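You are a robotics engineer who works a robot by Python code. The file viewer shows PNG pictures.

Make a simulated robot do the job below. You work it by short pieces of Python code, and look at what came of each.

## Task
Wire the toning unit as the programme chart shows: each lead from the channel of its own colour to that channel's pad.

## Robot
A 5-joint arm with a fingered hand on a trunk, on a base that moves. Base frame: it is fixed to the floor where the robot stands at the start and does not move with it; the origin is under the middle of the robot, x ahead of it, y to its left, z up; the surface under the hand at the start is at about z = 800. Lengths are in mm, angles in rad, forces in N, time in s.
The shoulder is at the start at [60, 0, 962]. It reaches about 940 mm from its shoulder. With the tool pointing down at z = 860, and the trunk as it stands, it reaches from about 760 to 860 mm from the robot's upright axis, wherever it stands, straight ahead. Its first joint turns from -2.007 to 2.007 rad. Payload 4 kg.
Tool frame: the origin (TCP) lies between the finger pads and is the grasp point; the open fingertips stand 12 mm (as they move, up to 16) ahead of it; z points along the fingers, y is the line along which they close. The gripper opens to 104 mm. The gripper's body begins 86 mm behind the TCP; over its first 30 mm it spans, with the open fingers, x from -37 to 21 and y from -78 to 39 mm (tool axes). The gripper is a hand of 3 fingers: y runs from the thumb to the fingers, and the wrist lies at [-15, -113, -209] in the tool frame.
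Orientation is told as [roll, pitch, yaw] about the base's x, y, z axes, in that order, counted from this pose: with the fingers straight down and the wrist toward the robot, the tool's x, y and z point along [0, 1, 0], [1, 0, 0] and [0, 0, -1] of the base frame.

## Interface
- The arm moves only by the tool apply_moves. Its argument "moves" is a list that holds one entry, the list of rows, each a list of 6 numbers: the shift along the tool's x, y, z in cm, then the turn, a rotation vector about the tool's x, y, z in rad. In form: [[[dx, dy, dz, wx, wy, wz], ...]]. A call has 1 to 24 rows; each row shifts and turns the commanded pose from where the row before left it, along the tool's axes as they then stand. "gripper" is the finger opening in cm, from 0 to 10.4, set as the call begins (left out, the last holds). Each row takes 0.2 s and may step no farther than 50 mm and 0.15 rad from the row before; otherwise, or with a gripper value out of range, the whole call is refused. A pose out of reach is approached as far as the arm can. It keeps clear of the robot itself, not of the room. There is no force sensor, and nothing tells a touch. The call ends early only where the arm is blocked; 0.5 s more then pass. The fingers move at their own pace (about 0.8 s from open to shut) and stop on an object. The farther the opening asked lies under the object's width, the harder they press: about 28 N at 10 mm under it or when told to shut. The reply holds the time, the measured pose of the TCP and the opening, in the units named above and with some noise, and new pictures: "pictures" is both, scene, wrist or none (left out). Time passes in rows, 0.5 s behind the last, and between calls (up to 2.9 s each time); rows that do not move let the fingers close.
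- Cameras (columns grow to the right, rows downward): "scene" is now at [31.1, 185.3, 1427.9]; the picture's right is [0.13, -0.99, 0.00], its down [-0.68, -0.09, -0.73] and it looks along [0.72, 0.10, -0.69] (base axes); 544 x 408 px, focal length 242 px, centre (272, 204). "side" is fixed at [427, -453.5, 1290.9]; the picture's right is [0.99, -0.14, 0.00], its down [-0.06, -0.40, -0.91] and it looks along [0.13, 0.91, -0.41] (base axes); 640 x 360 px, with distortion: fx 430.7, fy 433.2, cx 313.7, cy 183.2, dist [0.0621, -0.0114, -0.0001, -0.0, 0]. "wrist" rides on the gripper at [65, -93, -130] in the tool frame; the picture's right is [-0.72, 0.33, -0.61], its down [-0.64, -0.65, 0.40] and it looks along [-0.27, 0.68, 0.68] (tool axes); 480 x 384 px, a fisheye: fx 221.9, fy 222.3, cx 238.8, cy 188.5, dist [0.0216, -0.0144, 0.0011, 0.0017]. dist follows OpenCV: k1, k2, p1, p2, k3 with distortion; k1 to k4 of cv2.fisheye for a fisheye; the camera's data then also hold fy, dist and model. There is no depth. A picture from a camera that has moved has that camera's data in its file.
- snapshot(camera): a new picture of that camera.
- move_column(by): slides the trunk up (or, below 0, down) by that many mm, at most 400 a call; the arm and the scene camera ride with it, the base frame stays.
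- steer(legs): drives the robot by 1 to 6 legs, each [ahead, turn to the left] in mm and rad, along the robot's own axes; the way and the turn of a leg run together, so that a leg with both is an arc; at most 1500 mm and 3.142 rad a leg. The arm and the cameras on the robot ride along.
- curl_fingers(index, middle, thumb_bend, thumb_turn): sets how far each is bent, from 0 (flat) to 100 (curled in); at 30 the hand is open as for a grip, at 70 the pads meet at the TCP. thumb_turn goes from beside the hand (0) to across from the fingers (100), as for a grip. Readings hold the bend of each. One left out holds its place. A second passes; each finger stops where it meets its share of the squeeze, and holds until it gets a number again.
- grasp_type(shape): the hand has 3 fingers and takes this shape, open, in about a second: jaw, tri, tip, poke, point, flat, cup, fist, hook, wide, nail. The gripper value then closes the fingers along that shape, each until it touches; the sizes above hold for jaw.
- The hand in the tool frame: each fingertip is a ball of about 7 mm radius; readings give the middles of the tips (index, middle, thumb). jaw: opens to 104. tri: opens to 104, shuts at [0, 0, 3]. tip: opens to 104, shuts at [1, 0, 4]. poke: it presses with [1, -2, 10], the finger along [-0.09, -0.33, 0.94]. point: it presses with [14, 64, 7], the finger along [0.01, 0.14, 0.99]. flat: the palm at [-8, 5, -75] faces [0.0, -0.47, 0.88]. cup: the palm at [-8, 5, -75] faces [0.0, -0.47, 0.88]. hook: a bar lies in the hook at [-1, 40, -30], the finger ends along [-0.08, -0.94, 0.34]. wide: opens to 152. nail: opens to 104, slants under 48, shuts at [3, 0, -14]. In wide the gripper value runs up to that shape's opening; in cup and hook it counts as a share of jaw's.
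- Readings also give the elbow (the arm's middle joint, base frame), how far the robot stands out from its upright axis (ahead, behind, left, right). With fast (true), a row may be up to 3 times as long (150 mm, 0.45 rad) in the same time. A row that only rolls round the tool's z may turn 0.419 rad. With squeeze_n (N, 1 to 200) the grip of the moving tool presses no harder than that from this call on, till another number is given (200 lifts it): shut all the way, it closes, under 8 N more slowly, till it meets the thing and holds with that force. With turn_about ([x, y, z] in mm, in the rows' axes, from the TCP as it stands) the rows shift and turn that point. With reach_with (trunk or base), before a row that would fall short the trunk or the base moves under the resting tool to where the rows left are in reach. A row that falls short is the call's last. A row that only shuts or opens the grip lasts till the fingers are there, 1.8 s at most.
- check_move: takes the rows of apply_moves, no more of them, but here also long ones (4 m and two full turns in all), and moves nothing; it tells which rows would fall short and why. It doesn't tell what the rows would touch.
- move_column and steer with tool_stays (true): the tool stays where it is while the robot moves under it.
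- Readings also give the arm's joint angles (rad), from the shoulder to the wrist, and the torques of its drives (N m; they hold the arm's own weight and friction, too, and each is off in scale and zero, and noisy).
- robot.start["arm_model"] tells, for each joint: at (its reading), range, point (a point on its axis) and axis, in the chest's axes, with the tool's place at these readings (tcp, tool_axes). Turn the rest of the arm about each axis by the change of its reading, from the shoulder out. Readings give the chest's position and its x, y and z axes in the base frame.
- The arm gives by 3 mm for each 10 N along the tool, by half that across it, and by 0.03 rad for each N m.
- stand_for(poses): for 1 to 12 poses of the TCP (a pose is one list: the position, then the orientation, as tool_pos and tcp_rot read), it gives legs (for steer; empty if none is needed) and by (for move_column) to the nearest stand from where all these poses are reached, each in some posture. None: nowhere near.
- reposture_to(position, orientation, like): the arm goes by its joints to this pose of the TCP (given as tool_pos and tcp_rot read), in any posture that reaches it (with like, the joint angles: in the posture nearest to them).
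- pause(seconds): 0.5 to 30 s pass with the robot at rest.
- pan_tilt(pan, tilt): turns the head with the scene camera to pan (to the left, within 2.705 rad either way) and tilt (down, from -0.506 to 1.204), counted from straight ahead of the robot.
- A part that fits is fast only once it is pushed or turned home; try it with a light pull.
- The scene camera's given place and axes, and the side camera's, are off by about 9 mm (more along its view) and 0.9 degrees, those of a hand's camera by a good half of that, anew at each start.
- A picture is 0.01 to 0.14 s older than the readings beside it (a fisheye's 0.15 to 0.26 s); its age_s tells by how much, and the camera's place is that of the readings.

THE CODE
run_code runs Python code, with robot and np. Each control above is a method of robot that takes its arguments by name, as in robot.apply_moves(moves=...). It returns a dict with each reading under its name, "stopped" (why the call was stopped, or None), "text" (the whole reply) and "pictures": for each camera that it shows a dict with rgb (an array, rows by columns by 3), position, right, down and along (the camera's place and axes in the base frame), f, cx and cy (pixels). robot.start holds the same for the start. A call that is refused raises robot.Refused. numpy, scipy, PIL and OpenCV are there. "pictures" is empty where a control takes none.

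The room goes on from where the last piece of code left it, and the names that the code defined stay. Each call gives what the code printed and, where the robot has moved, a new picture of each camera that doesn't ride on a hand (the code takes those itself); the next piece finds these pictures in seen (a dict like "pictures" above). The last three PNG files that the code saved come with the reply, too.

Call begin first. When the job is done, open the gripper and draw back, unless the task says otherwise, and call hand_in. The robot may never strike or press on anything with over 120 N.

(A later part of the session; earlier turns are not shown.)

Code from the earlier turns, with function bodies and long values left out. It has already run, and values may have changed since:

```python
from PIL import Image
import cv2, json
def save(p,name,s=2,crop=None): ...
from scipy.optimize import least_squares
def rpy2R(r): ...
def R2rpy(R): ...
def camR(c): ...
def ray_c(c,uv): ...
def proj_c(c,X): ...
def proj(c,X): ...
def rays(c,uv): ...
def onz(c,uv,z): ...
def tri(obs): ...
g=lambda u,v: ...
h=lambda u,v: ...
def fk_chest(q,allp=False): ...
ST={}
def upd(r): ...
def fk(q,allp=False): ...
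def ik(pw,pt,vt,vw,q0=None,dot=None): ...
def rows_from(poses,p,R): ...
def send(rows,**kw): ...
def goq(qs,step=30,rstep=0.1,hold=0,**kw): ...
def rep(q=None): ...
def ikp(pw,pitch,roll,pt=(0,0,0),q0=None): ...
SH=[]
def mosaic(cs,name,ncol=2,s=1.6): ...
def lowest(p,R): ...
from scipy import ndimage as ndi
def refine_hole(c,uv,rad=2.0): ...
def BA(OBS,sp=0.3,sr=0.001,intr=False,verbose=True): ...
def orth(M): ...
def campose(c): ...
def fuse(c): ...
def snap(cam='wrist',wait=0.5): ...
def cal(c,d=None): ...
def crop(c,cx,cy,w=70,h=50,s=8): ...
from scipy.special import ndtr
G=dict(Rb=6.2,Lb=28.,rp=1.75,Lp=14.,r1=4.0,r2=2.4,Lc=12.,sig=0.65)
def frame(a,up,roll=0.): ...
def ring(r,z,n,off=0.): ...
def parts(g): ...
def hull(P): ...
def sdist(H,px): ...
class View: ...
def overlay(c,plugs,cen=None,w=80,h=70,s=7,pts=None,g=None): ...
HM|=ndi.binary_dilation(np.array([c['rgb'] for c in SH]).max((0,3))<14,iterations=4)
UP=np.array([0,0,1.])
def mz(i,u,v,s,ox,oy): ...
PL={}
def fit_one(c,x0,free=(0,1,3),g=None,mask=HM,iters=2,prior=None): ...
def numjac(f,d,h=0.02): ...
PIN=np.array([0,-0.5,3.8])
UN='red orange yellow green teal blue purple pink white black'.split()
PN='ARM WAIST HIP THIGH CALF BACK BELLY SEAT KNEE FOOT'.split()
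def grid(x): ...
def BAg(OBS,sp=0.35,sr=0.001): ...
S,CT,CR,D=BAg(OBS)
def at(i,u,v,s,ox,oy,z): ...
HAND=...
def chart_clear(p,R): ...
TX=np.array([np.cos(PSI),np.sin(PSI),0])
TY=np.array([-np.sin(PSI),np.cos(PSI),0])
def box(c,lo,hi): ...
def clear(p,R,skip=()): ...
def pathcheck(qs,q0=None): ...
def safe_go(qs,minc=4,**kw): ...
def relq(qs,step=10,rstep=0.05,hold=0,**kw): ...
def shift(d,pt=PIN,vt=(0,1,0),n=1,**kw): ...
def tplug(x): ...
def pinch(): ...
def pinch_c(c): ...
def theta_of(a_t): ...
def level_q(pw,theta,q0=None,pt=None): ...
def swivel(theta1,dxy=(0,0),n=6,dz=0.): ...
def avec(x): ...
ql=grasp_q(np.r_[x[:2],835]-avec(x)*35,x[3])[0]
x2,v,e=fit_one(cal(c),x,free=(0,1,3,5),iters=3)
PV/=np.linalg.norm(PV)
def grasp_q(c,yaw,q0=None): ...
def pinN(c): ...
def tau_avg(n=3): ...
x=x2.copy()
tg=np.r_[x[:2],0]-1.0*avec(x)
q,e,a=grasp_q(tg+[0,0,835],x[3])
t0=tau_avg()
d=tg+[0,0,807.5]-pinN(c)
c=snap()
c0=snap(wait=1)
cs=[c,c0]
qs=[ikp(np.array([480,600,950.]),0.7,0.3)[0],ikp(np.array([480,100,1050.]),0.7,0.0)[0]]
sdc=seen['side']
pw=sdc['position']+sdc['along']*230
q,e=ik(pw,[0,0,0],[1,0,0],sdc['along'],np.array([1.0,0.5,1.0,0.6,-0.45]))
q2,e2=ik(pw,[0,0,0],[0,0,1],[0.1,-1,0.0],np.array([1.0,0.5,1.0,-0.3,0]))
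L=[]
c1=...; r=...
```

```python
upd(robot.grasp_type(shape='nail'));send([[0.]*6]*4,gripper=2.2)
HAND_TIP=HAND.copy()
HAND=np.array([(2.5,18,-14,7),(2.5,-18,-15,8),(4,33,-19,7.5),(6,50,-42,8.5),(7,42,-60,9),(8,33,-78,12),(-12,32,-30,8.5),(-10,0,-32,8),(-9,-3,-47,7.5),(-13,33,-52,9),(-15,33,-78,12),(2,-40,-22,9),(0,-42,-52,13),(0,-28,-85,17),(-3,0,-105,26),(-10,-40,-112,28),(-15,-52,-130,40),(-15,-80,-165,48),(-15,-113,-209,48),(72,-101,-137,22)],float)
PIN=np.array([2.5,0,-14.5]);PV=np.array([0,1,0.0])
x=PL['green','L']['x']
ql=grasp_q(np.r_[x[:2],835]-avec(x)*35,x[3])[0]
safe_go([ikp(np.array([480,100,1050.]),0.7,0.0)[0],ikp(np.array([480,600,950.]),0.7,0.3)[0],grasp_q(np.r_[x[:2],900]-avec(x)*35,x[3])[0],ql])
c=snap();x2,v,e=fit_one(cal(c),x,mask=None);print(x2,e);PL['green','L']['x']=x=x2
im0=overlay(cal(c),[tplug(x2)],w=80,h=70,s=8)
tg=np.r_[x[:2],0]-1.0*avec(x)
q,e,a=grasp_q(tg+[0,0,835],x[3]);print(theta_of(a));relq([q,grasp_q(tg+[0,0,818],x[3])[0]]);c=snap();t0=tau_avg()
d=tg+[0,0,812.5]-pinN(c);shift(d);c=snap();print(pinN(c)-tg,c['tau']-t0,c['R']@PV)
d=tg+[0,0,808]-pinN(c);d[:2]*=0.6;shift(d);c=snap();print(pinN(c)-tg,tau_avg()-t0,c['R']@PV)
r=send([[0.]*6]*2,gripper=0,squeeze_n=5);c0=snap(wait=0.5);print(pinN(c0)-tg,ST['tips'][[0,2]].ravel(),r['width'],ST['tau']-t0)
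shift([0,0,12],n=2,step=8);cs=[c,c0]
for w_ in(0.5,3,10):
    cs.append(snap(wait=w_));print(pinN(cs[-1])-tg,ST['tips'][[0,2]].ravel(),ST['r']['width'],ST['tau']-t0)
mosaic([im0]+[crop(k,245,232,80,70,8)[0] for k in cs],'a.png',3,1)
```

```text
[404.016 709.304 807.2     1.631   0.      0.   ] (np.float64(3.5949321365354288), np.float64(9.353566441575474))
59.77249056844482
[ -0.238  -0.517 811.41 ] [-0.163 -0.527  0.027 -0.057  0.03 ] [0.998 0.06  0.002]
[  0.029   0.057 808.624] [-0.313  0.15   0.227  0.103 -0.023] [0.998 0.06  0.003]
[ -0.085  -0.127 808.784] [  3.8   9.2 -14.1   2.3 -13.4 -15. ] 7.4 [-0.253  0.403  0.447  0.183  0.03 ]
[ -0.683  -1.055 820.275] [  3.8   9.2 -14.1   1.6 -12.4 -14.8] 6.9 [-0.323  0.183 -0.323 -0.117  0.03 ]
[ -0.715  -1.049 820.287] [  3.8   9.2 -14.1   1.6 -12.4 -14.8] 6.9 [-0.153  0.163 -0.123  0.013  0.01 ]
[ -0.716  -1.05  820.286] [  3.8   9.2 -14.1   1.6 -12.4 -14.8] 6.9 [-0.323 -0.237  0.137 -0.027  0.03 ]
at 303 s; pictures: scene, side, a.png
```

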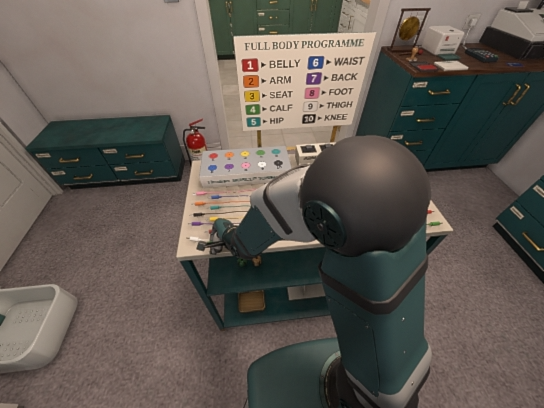

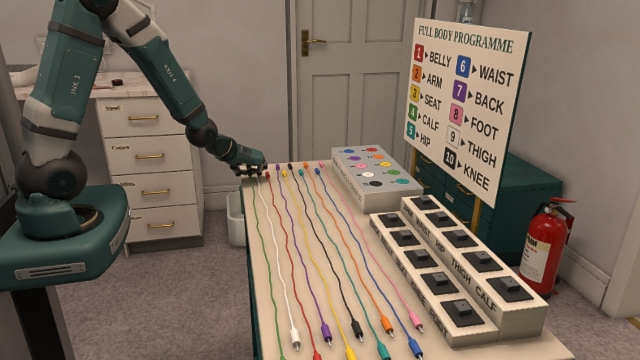

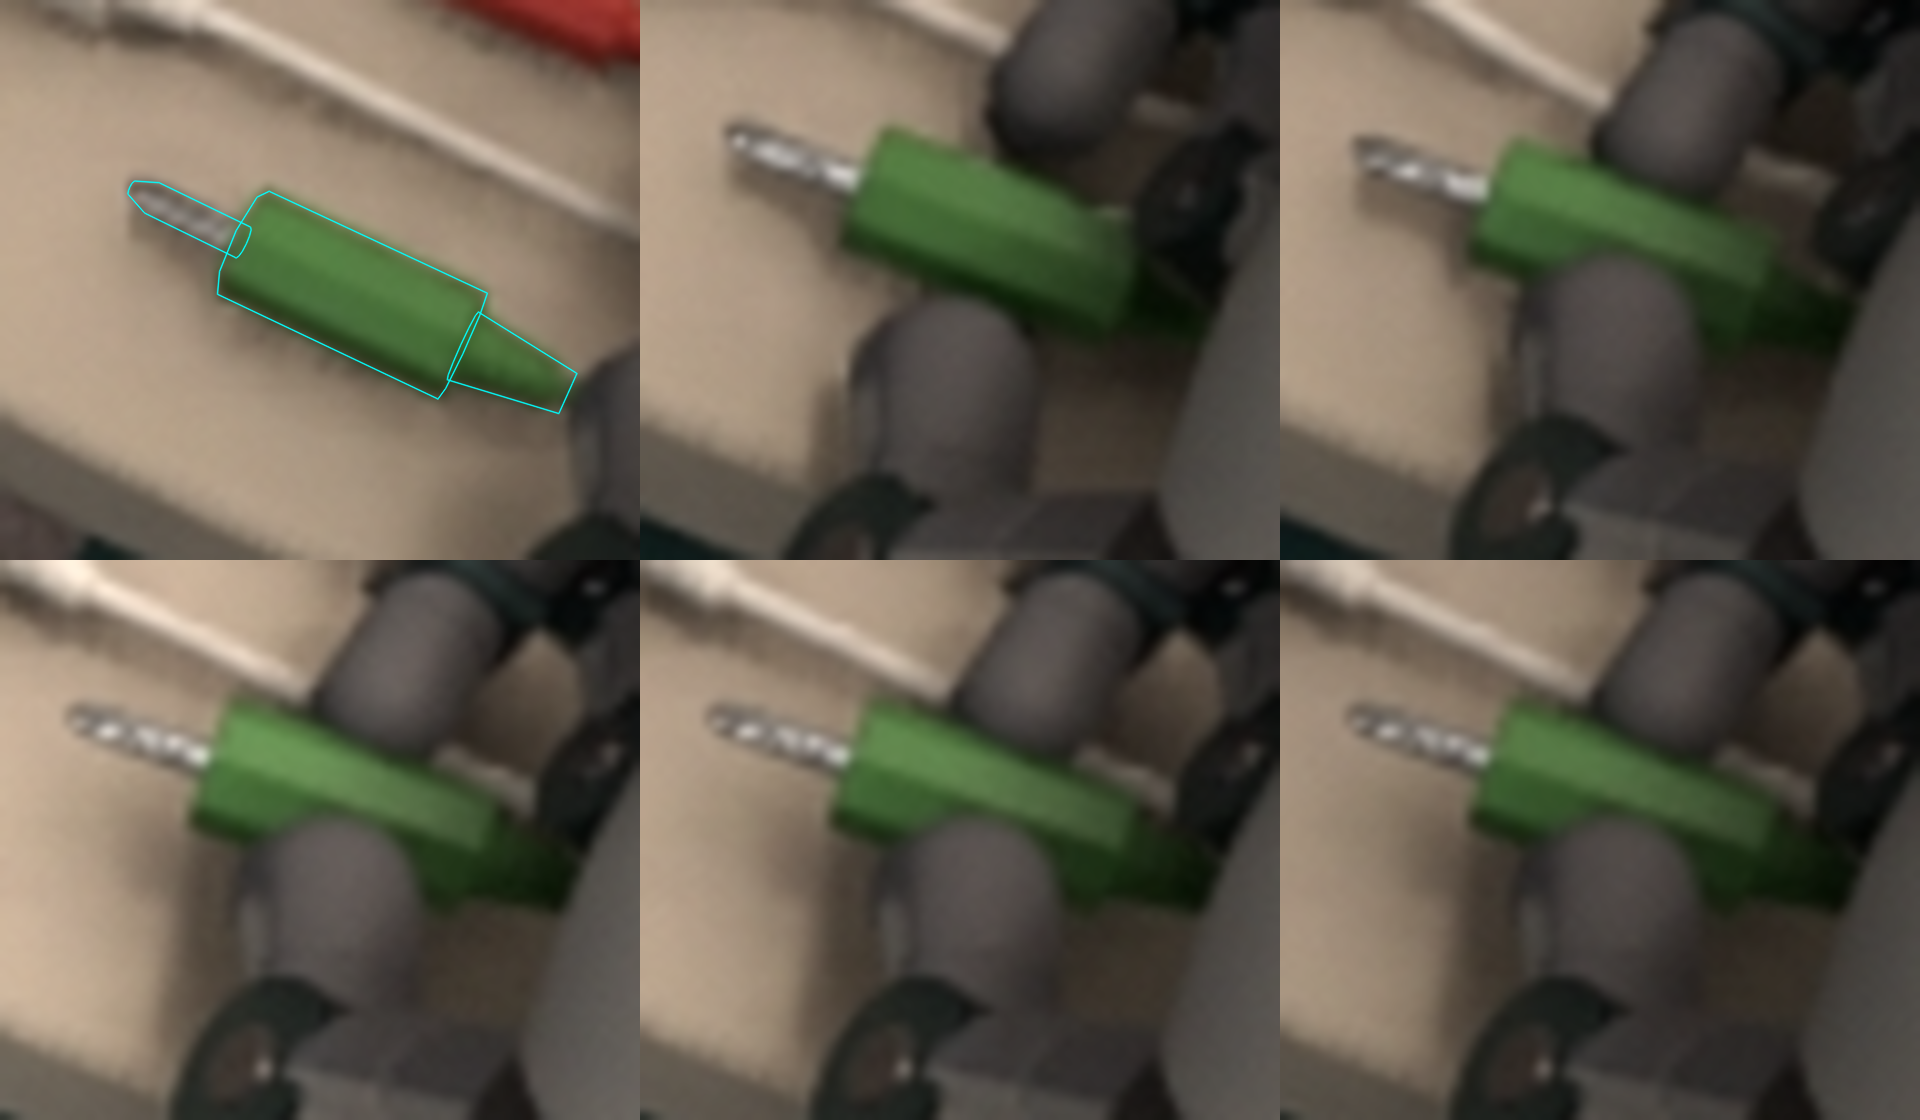

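```python
shift([0,0,-11.5],n=2,step=8);c0=snap();print(pinN(c0)-tg,ST['tips'].ravel(),ST['r']['width'],ST['tau']-t0)
r=upd(robot.curl_fingers(middle=100));c1=snap();print(r['bend'],r['shape'],ST['tips'].ravel(),ST['r']['width'],ST['tau']-t0)
swivel(48,(4,0));c2=snap();print(pinN(c2)-tg,ST['r']['bend'],ST['tips'].ravel(),ST['r']['width'],ST['tau']-t0)
shift([0,0,12],n=2,step=8);c3=snap();print(pinN(c3)-tg,ST['tips'].ravel(),ST['r']['width'],ST['tau']-t0)
mosaic([crop(k,250,232,90,70,8)[0] for k in (c0,c1,c2,c3)],'a.png',2,1)
```

```text
[ -0.623  -0.511 809.358] [  3.8   9.2 -14.1  -8.6  -3.6 -56.9   1.6 -12.4 -14.8] 6.9 [ 0.027  0.013  0.177  0.113 -0.04 ]
[75.0, 100.0, 50.0, 100.0] fingers [  3.8   9.2 -14.1  -8.5  -6.8 -56.1   2.6 -13.  -15.3] 7.8 [-0.433 -0.067  0.387  0.063  0.1  ]
swivel 59.7 -> 48
[  3.446  -0.405 809.552] [75.0, 100.0, 50.0, 100.0] [  3.8   9.2 -14.1  -8.5  -6.8 -56.1   2.6 -13.  -15.3] 7.5 [ 0.237  0.153  1.217  0.273 -0.03 ]
[  4.177   0.119 820.455] [  3.8   9.2 -14.1  -8.5  -6.8 -56.1   2.6 -13.  -15.3] 7.5 [-0.233  0.073  0.507 -0.127 -0.01 ]
at 310 s; pictures: scene, side, a.png
```

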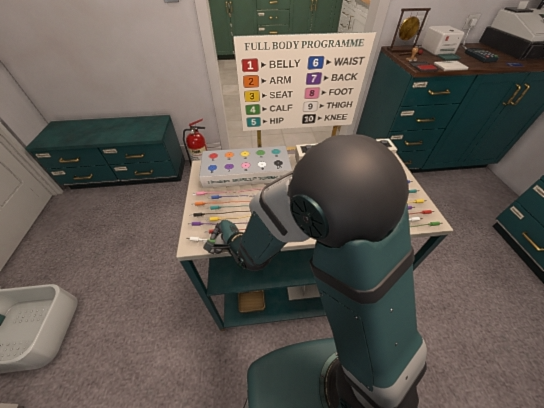

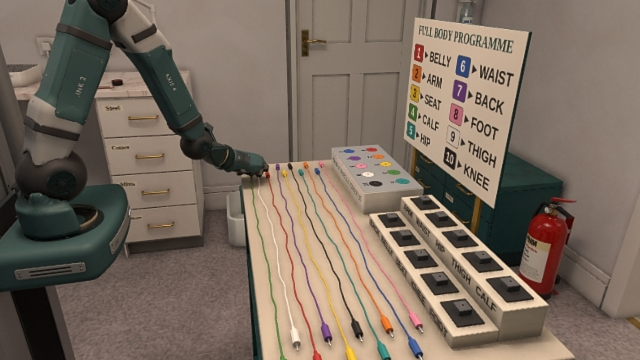

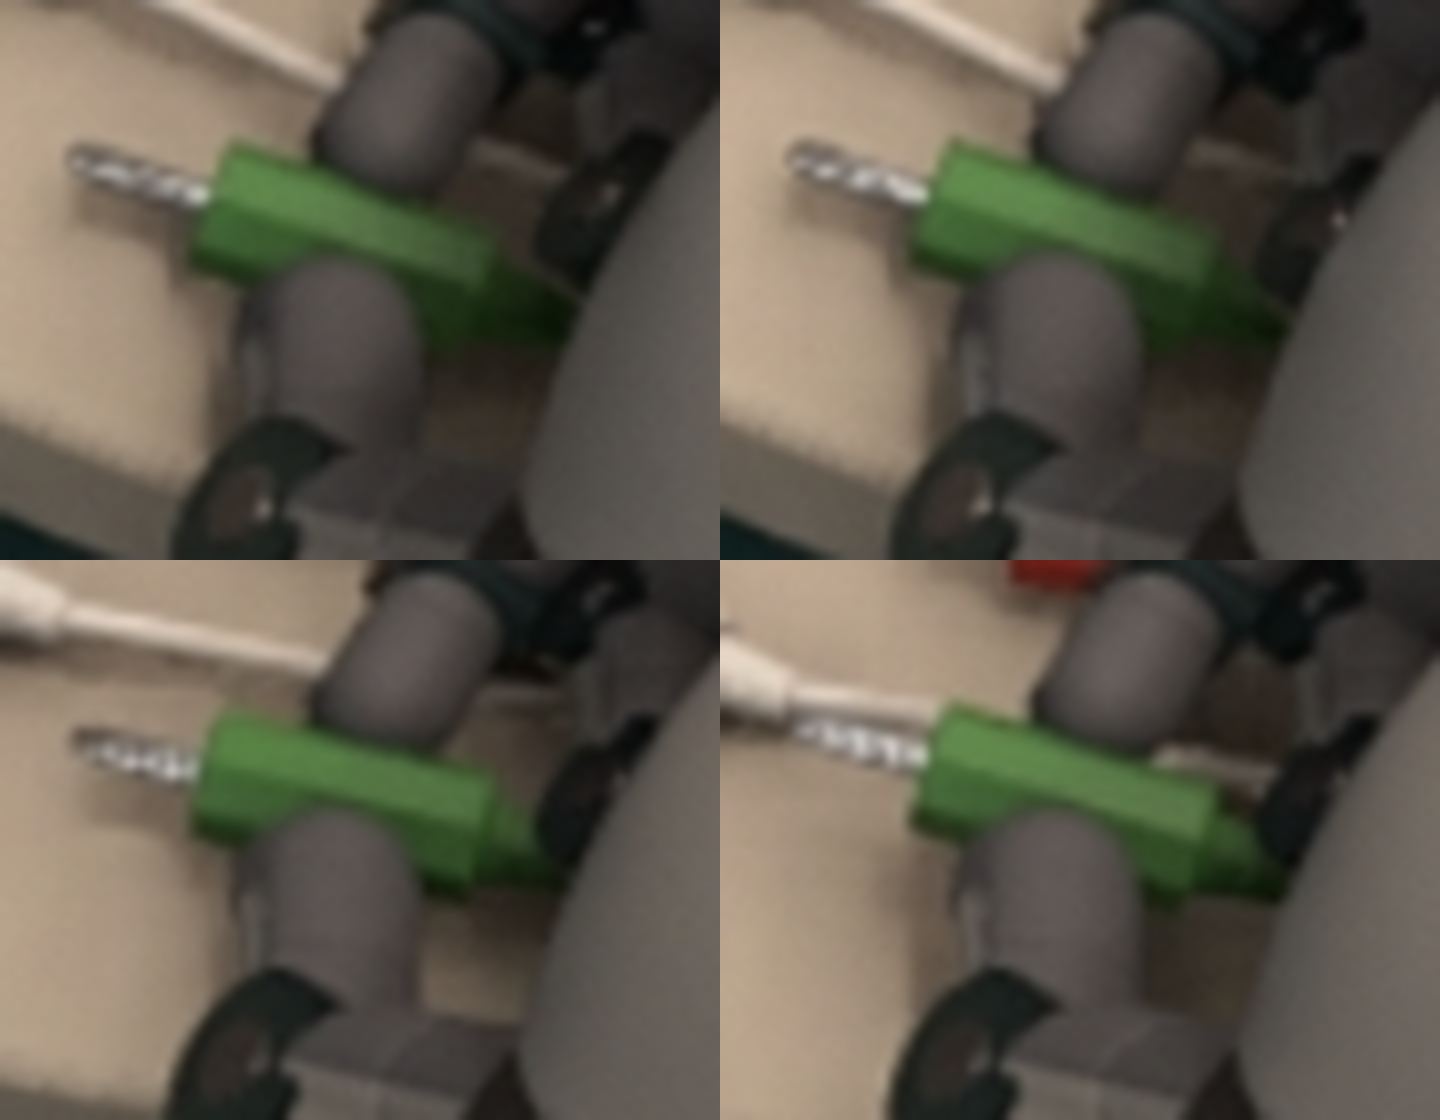

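```python
def pmask(polys,x0=205,y0=197,s=8,dil=1.5,off=(0,0)):
    M=np.zeros((384*4,480*4),np.uint8)
    for P in polys:
        P=(np.array(P,float)+.5)/s-.5+[x0,y0]+off
        cv2.fillPoly(M,[((P+.5)*4-.5).round().astype(np.int32)],1)
    d=ndi.distance_transform_edt(1-M[600:1300,700:1400])/4;o=np.zeros((384,480),bool);o[150:325,175:350]=d[2::4,2::4]<=dil;return o
P_TH=[(232,340),(245,280),(290,250),(340,245),(390,265),(420,320),(425,430),(530,455),(530,700),(170,700),(170,520),(190,450),(245,400)]
P_IX=[(305,150),(340,70),(400,5),(380,-40),(500,-120),(720,-120),(720,80),(500,90),(440,190),(400,185),(330,165)]
P_MD=[(535,270),(560,200),(580,60),(720,80),(1000,80),(1000,700),(520,700),(525,440),(570,310)]
NM=pmask([P_TH,P_IX,P_MD])
def toolcam(c):
    o=dict(c);o['position']=CT.copy();o['right'],o['down'],o['along']=CR.T;return o
def hplug(h):
    """h: centre xyz (tool), theta, psi, roll"""
    a=np.array([np.sin(h[3])*np.cos(h[4]),np.sin(h[4]),np.cos(h[3])*np.cos(h[4])]);return h[:3]+a*G['Lb']/2,frame(a,np.array([0,1.,0]),h[5])
def htip(h): o,F=hplug(h);return o+F[:,2]*G['Lp']
def to_hand(c,x):
    o,F=tplug(x);ce=c['R'].T@(x[:3]-c['p']);a=c['R'].T@F[:,2];return np.r_[ce,np.arctan2(a[0],a[2]),np.arcsin(a[1]),0]
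def fit_hand(cs,h0,y0=None,sy=0.7,psi0=0.,spsi=0.03,mask=None,coarse=True,wimg=1/25.):
    cs=cs if isinstance(cs,list) else [cs];mask=NM if mask is None else mask
    h=np.array(h0,float);sc=np.array([1,1,1,.05,.05,.2]);y0=h[1] if y0 is None else y0
    for it in range(0 if coarse else 2,4):
        g=dict(G);g['sig']=[1.6,1.0,G['sig'],G['sig']][it]
        vs=[View(toolcam(c),*hplug(h),g=g,mask=mask,band=6 if it==0 else 4) for c in cs]
        if it:
            for v in vs: v.rew(*hplug(h),g)
        hb=h.copy()
        def f(d):
            y=hb+d*sc;k=1 if it>1 else 4
            return np.r_[np.concatenate([v.res(*hplug(y),g) for v in vs])*wimg/np.sqrt(len(vs)),k*(y[1]-y0)/sy,k*(y[4]-psi0)/spsi,d*0.1,d[5]*(0.5 if it>1 else 10)]
        s=least_squares(f,np.zeros(6),max_nfev=10,jac=lambda d:numjac(f,d));h=hb+s.x*sc
    C=np.linalg.inv(s.jac.T@s.jac);J=numjac(lambda d:htip(h+d*sc),np.zeros(6))
    return h,np.sqrt(np.diag(J@C@J.T)),vs[0].rew(*hplug(h))
def hshow(c,h,w=90,hh=70,s=8,pts=None,cen=(245,232)): return overlay(toolcam(c),[hplug(h)],cen=cen,w=w,h=hh,s=s,pts=pts)
ZP=806.7;L=[]
for k,yaw in((c1,1.63),(c2,1.49)):
    x0=np.r_[(pinN(k))[:2]+avec([0,0,0,yaw])*1.5,ZP,yaw,0,0]
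    x1,v,e=fit_one(cal(k),x0,free=(0,1,3,5),mask=NM,iters=3);h=to_hand(k,x1);print('table',x1,e,'->',h,htip(h))
    for sy,sp in((5,.3),(0.7,.03)):
        h1,sd_,e=fit_hand(k,h,y0=-1.5,sy=sy,spsi=sp);print('  hand',h1,htip(h1),sd_,np.round(e,1))
    L.append(hshow(k,h1))
for sy,sp in((5,.3),(0.7,.03)):
    h1,sd_,e=fit_hand(c3,h,y0=-1.5,sy=sy,spsi=sp);print('  hand',h1,htip(h1),sd_,np.round(e,1))
L.append(hshow(c3,h1));m=c3['rgb'].copy();m[NM]=m[NM]//2+np.array([100,0,0],np.uint8);L.append(crop(m,245,232,90,70,8)[0])
mosaic(L,'a.png',2,1)
```

```text
Traceback (most recent call last):
  File "code28", line 38, in <module>
    x0=np.r_[(pinN(k))[:2]+avec([0,0,0,yaw])*1.5,ZP,yaw,0,0]
             ~~~~~~~~~~~~~^~~~~~~~~~~~~~~~~~~~~~
ValueError: operands could not be broadcast together with shapes (2,) (3,)
at 310 s; pictures: none, as the robot has not moved
```

```python
L=[]
for k,yaw in((c1,1.63),(c2,1.49)):
    x0=np.r_[(pinN(k)+avec([0,0,0,yaw])*1.5)[:2],ZP,yaw,0,0]
    x1,v,e=fit_one(cal(k),x0,free=(0,1,3,5),mask=NM,iters=3);h=to_hand(k,x1);print('table',x1,e,'->',h,htip(h))
    for sy,sp in((5,.3),(0.7,.03)):
        h1,sd_,e=fit_hand(k,h,y0=-1.5,sy=sy,spsi=sp);print('  hand',h1,htip(h1),sd_,np.round(e,1))
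    L.append(hshow(k,h1))
for sy,sp in((5,.3),(0.7,.03)):
    h1,sd_,e=fit_hand(c3,h,y0=-1.5,sy=sy,spsi=sp);print('  hand',h1,htip(h1),sd_,np.round(e,1))
L.append(hshow(c3,h1));m=c3['rgb'].copy();m[NM]=m[NM]//2+np.array([100,0,0],np.uint8);L.append(crop(m,245,232,90,70,8)[0])
mosaic(L,'a.png',2,1)
```

```text
table [401.669 709.145 806.7     1.682   0.     -0.1  ] (np.float64(4.980194771526569), np.float64(14.968442426445487)) -> [  2.675  -1.663 -11.772   1.041  -0.051   0.   ] [25.468 -3.013  1.57 ]
  hand [ 1.88  -0.367 -9.962  1.073 -0.08  -0.084] [25.044 -2.472  2.62 ] [0.714 0.99  1.25 ] [ 5.4 15.5]
  hand [  2.339  -1.337 -11.291   0.999  -0.024  -0.087] [24.569 -1.961  3.02 ] [0.549 0.675 0.839] [ 5.4 15.8]
table [406.636 709.633 806.7     1.503   0.     -0.034] (np.float64(4.136936446702579), np.float64(12.977165642377711)) -> [  1.808  -1.019 -11.274   0.836  -0.018   0.   ] [21.424 -1.494  6.455]
  hand [  2.891  -2.437 -12.953   0.909  -0.067  -0.033] [23.704 -4.209  3.265] [0.563 0.882 1.176] [ 3.9 12.7]
  hand [  2.527  -2.001 -12.487   0.864  -0.034  -0.037] [22.625 -2.89   4.677] [0.555 0.631 0.758] [ 4.  12.9]
  hand [  2.53   -2.472 -13.12    0.872   0.02   -0.061] [22.766 -1.947  3.897] [0.451 0.597 0.754] [ 5.9 14.8]
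  hand [  2.123  -1.789 -12.214   0.889   0.007  -0.063] [22.657 -1.606  4.449] [0.434 0.531 0.638] [ 6. 15.]
at 310 s; pictures: a.png
```

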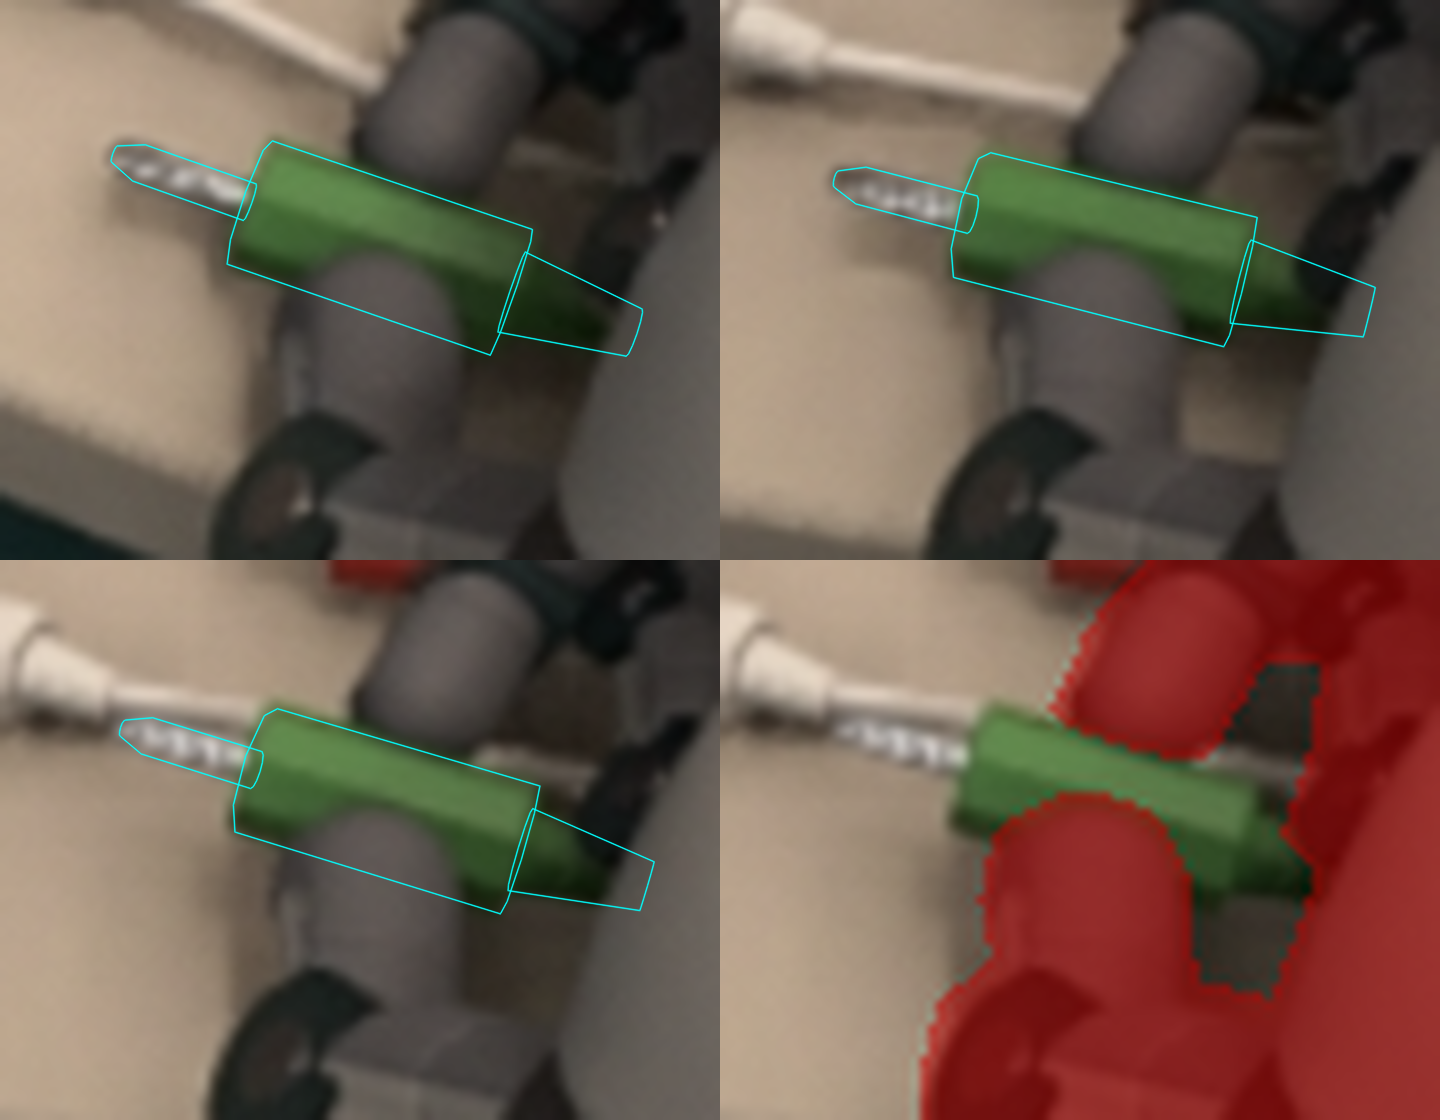

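```python
def haxis(h): return hplug(h)[1][:,2]
def ins_q(tip_w,h,q0=None):
    if q0 is None: q0=np.array([-0.2*np.sign(h[3]),0.7,1.5,-0.3,-1.15*np.sign(h[3])])
    q,e=ik(np.array(tip_w,float),htip(h),haxis(h),-UP,q0)
    if e>0.5: raise RuntimeError(f'no reach {e}')
    return q
H=h1;n='green'
p0=pinN(c3)
qa=level_q(p0+[10,-15,45],48)[0];qb=level_q(np.array([470,650,900.]),48)[0];qc=ins_q([600,570,900],H)
print(qa,qb,qc,pathcheck([qa,qb,qc]))
relq([qa,qb],step=15,rstep=0.08);k1=snap()
relq([qc],step=20,rstep=0.08);k2=snap()
for k in(k1,k2):
    h1,sd_,e=fit_hand(k,H,y0=-1.6);print(h1,htip(h1),sd_,np.round(e,1));H=h1
mosaic([cv2.resize(k2['rgb'],None,fx=1.5,fy=1.5),hshow(k2,H)],'a.png',2,1)
s_=snap('side');save(s_,'b.png',4,(230,60,480,360))
```

```text
[-0.528  0.187  2.445 -0.426  0.981] [-0.399  0.131  2.37  -0.294  0.981] [-0.263  0.271  2.053 -0.221 -1.122] (12.6, 'table')
[  1.703  -1.032 -10.957   0.904   0.015  -0.058] [22.486 -0.629  5.391] [0.292 0.356 0.397] [ 7.5 20.1]
[  2.862  -1.876 -11.797   0.985  -0.008  -0.029] [24.894 -2.096  2.827] [0.287 0.415 0.515] [ 9.  17.3]
at 320 s; pictures: scene, side, a.png, b.png
```

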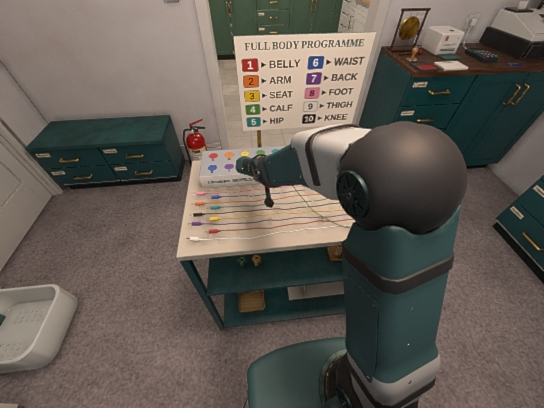

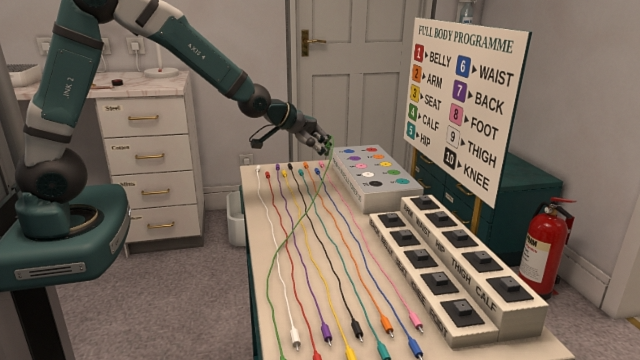

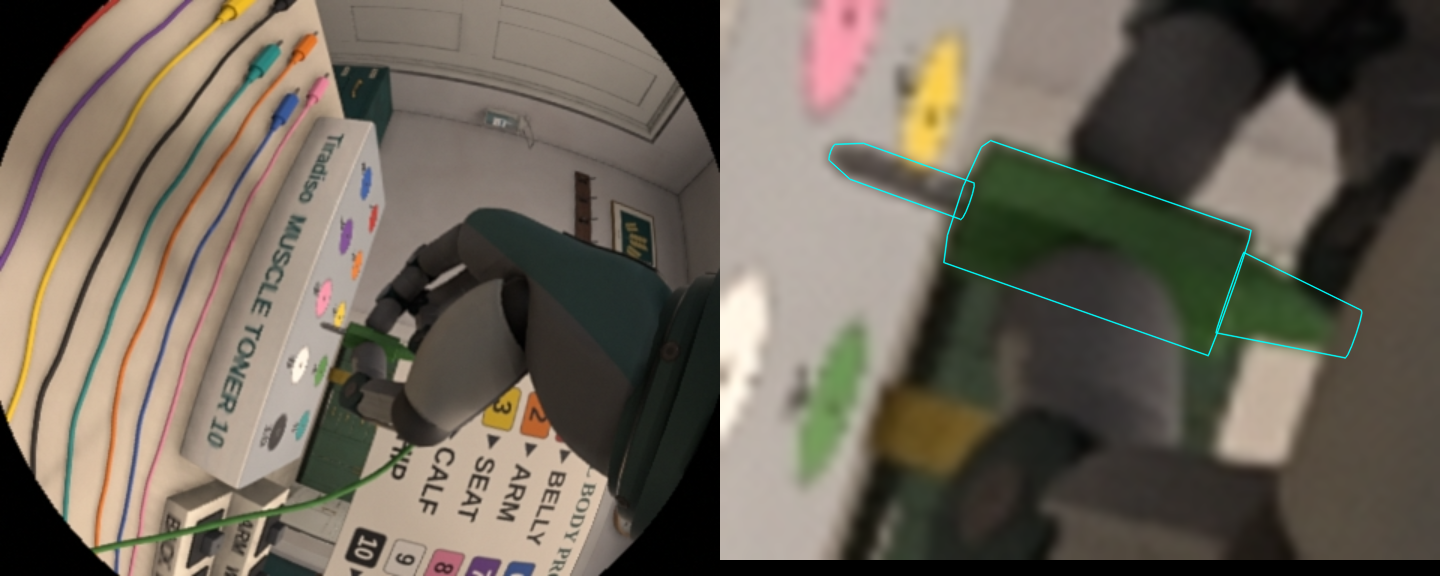

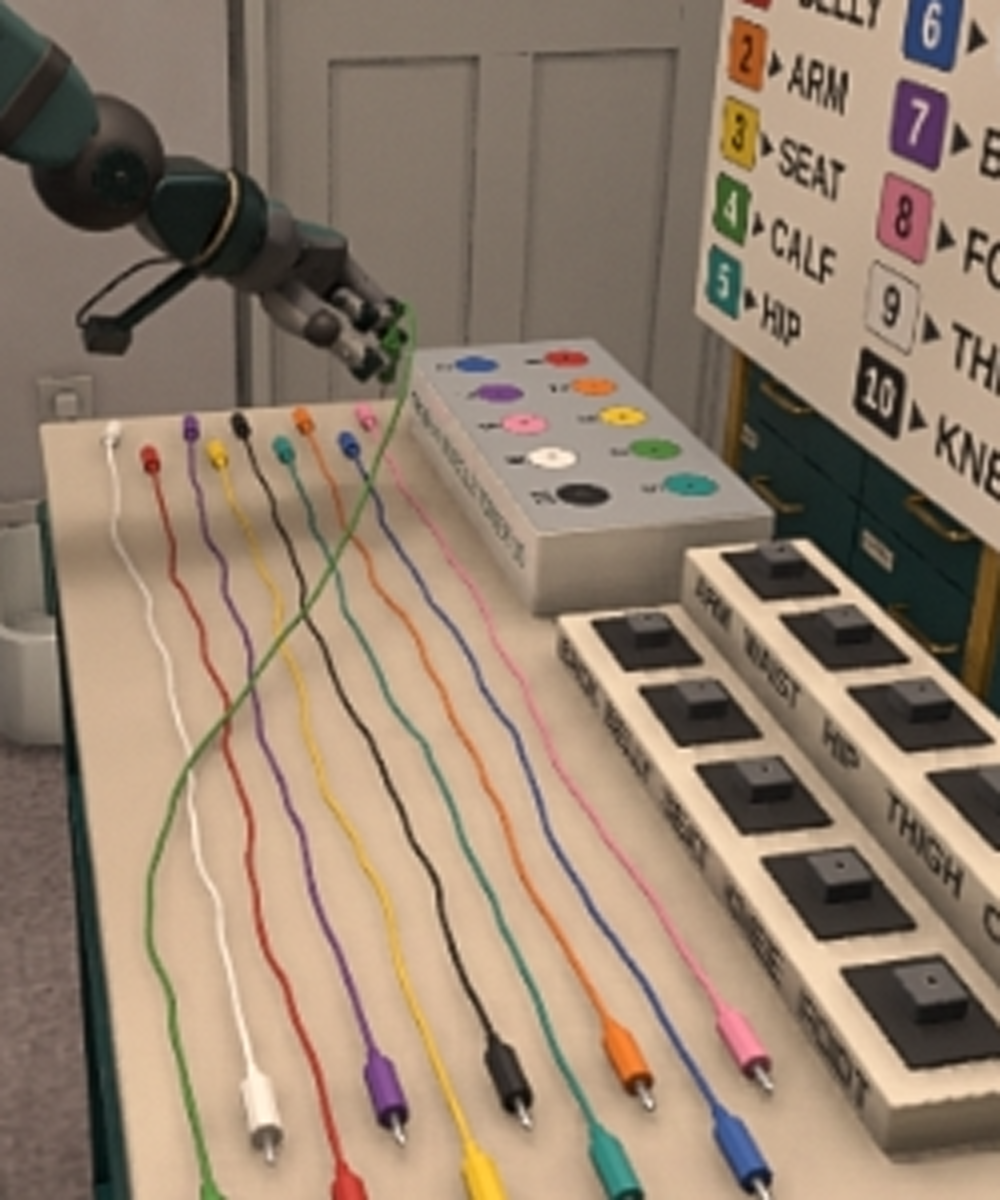

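```python
def circ(X,r,n=32): t=np.arange(n)*2*np.pi/n;return X+np.c_[r*np.cos(t),r*np.sin(t),0*t]
def sq(X,a,b=None): b=b or a;return X+np.array([(-a,-b),(a,-b),(a,b),(-a,b)])@np.array([TX,TY])
HANDM=HM.copy()|pmask([P_TH,P_IX,P_MD],dil=2.5)
_m=np.zeros((384,480),np.uint8);cv2.fillPoly(_m,[np.array([(244,215),(256,182),(280,155),(305,140),(320,135),(330,200),(300,300),(260,292),(224,275),(222,255),(232,228)],np.int32)],1);HANDM|=_m>0
def feat_fit(c,P3,mask,outline=True,rng=2.5,band=3.0,scale=False):
    """image shift of a convex outline; returns shift, covariance, rms"""
    if (((P3-c['position'])@camR(c))[:,2]<15).any(): return None
    H2=hull(proj(c,P3));x0,y0=(H2.min(0)-6).astype(int);x1,y1=(H2.max(0)+7).astype(int)
    if x1<5 or y1<5 or x0>474 or y0>378: return None
    X,Y=np.meshgrid(np.arange(max(x0,1),min(x1,c['rgb'].shape[1]-1)),np.arange(max(y0,1),min(y1,c['rgb'].shape[0]-1)));pa=np.c_[X.ravel(),Y.ravel()].astype(float)
    if len(pa)<20: return None
    off=np.zeros(3 if scale else 2);cen=H2.mean(0)
    for it,sg in enumerate((1.2,0.72,0.72)):
        d=sdist(H2+off[:2],pa);k=abs(d)<band+(it==0);n0=k.sum()
        if mask is not None: k&=~mask[pa[:,1].astype(int),pa[:,0].astype(int)]
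        if k.sum()<40 or k.sum()<0.4*n0: return None
        px=pa[k];I=c['rgb'][px[:,1].astype(int),px[:,0].astype(int)].astype(float);u=(px-cen)/20;w=np.ones(len(px))
        def f(o,full=False):
            Hh=hull(proj(c,P3.mean(0)+(P3-P3.mean(0))*(1+o[2]/18))) if scale else H2
            d=sdist(Hh+o[:2],px);m=ndtr(d/sg);A=np.c_[m,1-m,u,u*m[:,None]]
            if outline: A=np.c_[A,np.exp(-d**2/2/sg**2)*0]
            Aw=A*w[:,None];co=np.linalg.solve(Aw.T@Aw+np.eye(A.shape[1])*0.02,Aw.T@(I*w[:,None]));e=I-A@co
            return (e,co) if full else (e*w[:,None]).ravel()
        if it: e=np.linalg.norm(f(off,True)[0],axis=1);w=1/np.sqrt(1+(e/max(10,2*np.median(e)))**2)
        for j in range(4):
            r=f(off);J=numjac(f,off);st=-np.linalg.solve(J.T@J+np.eye(len(off))*10,J.T@r);off=off+np.clip(st,-1,1)
            if abs(st).max()<0.02: break
    if np.linalg.norm(off[:2])>rng+1.5: return None
    e,co=f(off,True);rms=np.sqrt((e**2).mean());C=np.linalg.inv(J.T@J+np.eye(len(off))*1e-3)*rms**2*8
    return off,C,rms,np.linalg.norm(co[0]-co[1])
for i in(1,8,9,11,7):
    c=cal(SH[i],D[i]);o=[]
    for n in UN:
        r_=feat_fit(c,circ(S[n],18),HM,scale=True)
        if r_: o.append((n,r_[0].round(2).tolist()))
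    print(i,o)
for i in(3,6,5,12,4):
    c=cal(SH[i],D[i]);o=[]
    for n in PN:
        r_=feat_fit(c,sq(S[n]-[0,0,10],28),HM,scale=True)
        if r_: o.append((n,r_[0].round(2).tolist()))
    print(i,o)
c=cal(SH[6],D[6]);a=overlay(c,[],cen=(130,165),w=180,h=140,s=5,pts=[sq(S[n]-[0,0,10],28) for n in PN]+[sq(S[n],10) for n in PN]+[S[n] for n in PN])
c=cal(SH[4],D[4]);b=overlay(c,[],cen=(140,160),w=180,h=200,s=5,pts=[sq(S[n]-[0,0,10],28) for n in PN]+[sq(S[n],10) for n in PN]+[S[n] for n in PN])
mosaic([a,b],'a.png',2,1)
```

```text
1 [('red', [-0.05, 0.22, -1.41]), ('orange', [-0.05, 0.15, -1.15]), ('yellow', [-0.59, -0.4, -1.76]), ('blue', [0.0, 0.31, -1.31]), ('purple', [-0.01, 0.21, -1.25]), ('pink', [0.53, -0.66, -1.85]), ('black', [-0.19, 0.15, -1.55])]
8 [('red', [0.09, 0.28, -1.46]), ('orange', [0.08, 0.24, -1.13]), ('yellow', [0.16, 0.28, -1.11]), ('green', [-0.19, 0.06, -1.13]), ('teal', [-0.3, -0.09, -1.08]), ('blue', [0.01, 0.4, -1.35]), ('purple', [0.03, 0.38, -1.3]), ('pink', [-0.13, 0.2, -0.95]), ('white', [-0.88, 0.66, -2.47]), ('black', [-0.3, 0.15, -1.48])]
9 [('red', [0.32, 0.12, -1.41]), ('orange', [0.22, 0.1, -1.09]), ('yellow', [0.15, 0.13, -1.03]), ('green', [-0.13, 0.14, -1.04]), ('blue', [0.39, 0.26, -1.35]), ('purple', [0.32, 0.26, -1.3]), ('pink', [0.13, 0.17, -1.04]), ('white', [-1.06, -0.68, -1.8]), ('black', [-0.29, 0.27, -1.5])]
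11 [('red', [0.21, 0.15, -1.37]), ('orange', [0.19, 0.1, -1.1]), ('yellow', [0.14, -0.01, -0.94]), ('green', [-0.03, 0.05, -1.05]), ('blue', [0.15, 0.27, -1.32]), ('purple', [0.13, 0.26, -1.26]), ('pink', [0.14, -0.24, -1.41]), ('white', [-0.03, 0.25, -3.21])]
7 [('orange', [-0.57, -1.03, 0.7]), ('yellow', [-0.26, 0.31, -2.41]), ('green', [-0.45, 0.04, -1.09]), ('teal', [-0.53, -0.08, -1.18]), ('pink', [-0.0, 1.78, -2.8]), ('white', [-0.33, 0.07, -3.04]), ('black', [-0.48, -0.09, -1.55])]
3 [('ARM', [3.13, -1.09, 0.22]), ('WAIST', [1.6, -1.49, 0.11]), ('HIP', [0.07, -1.93, 0.04]), ('THIGH', [-1.28, -2.36, 0.11]), ('CALF', [-2.09, -2.51, 0.22]), ('BELLY', [1.57, -3.63, 0.2]), ('SEAT', [0.12, -3.72, 0.1]), ('KNEE', [-1.09, -3.81, 0.19])]
6 [('ARM', [1.77, -0.17, 0.01]), ('WAIST', [0.21, -1.8, -0.01])]
5 [('ARM', [-0.31, -1.72, -0.01]), ('WAIST', [-2.43, -1.04, 0.04])]
12 [('WAIST', [0.38, -2.68, 0.17]), ('HIP', [-1.2, -1.38, -0.02]), ('THIGH', [-2.91, -0.24, 0.09]), ('CALF', [2.56, 0.05, 2.96])]
4 [('WAIST', [-2.05, 1.85, -0.01]), ('HIP', [-2.42, -0.78, 0.05]), ('BELLY', [2.69, 0.96, -0.15]), ('SEAT', [1.2, -3.28, -0.11])]
at 320 s; pictures: a.png
```

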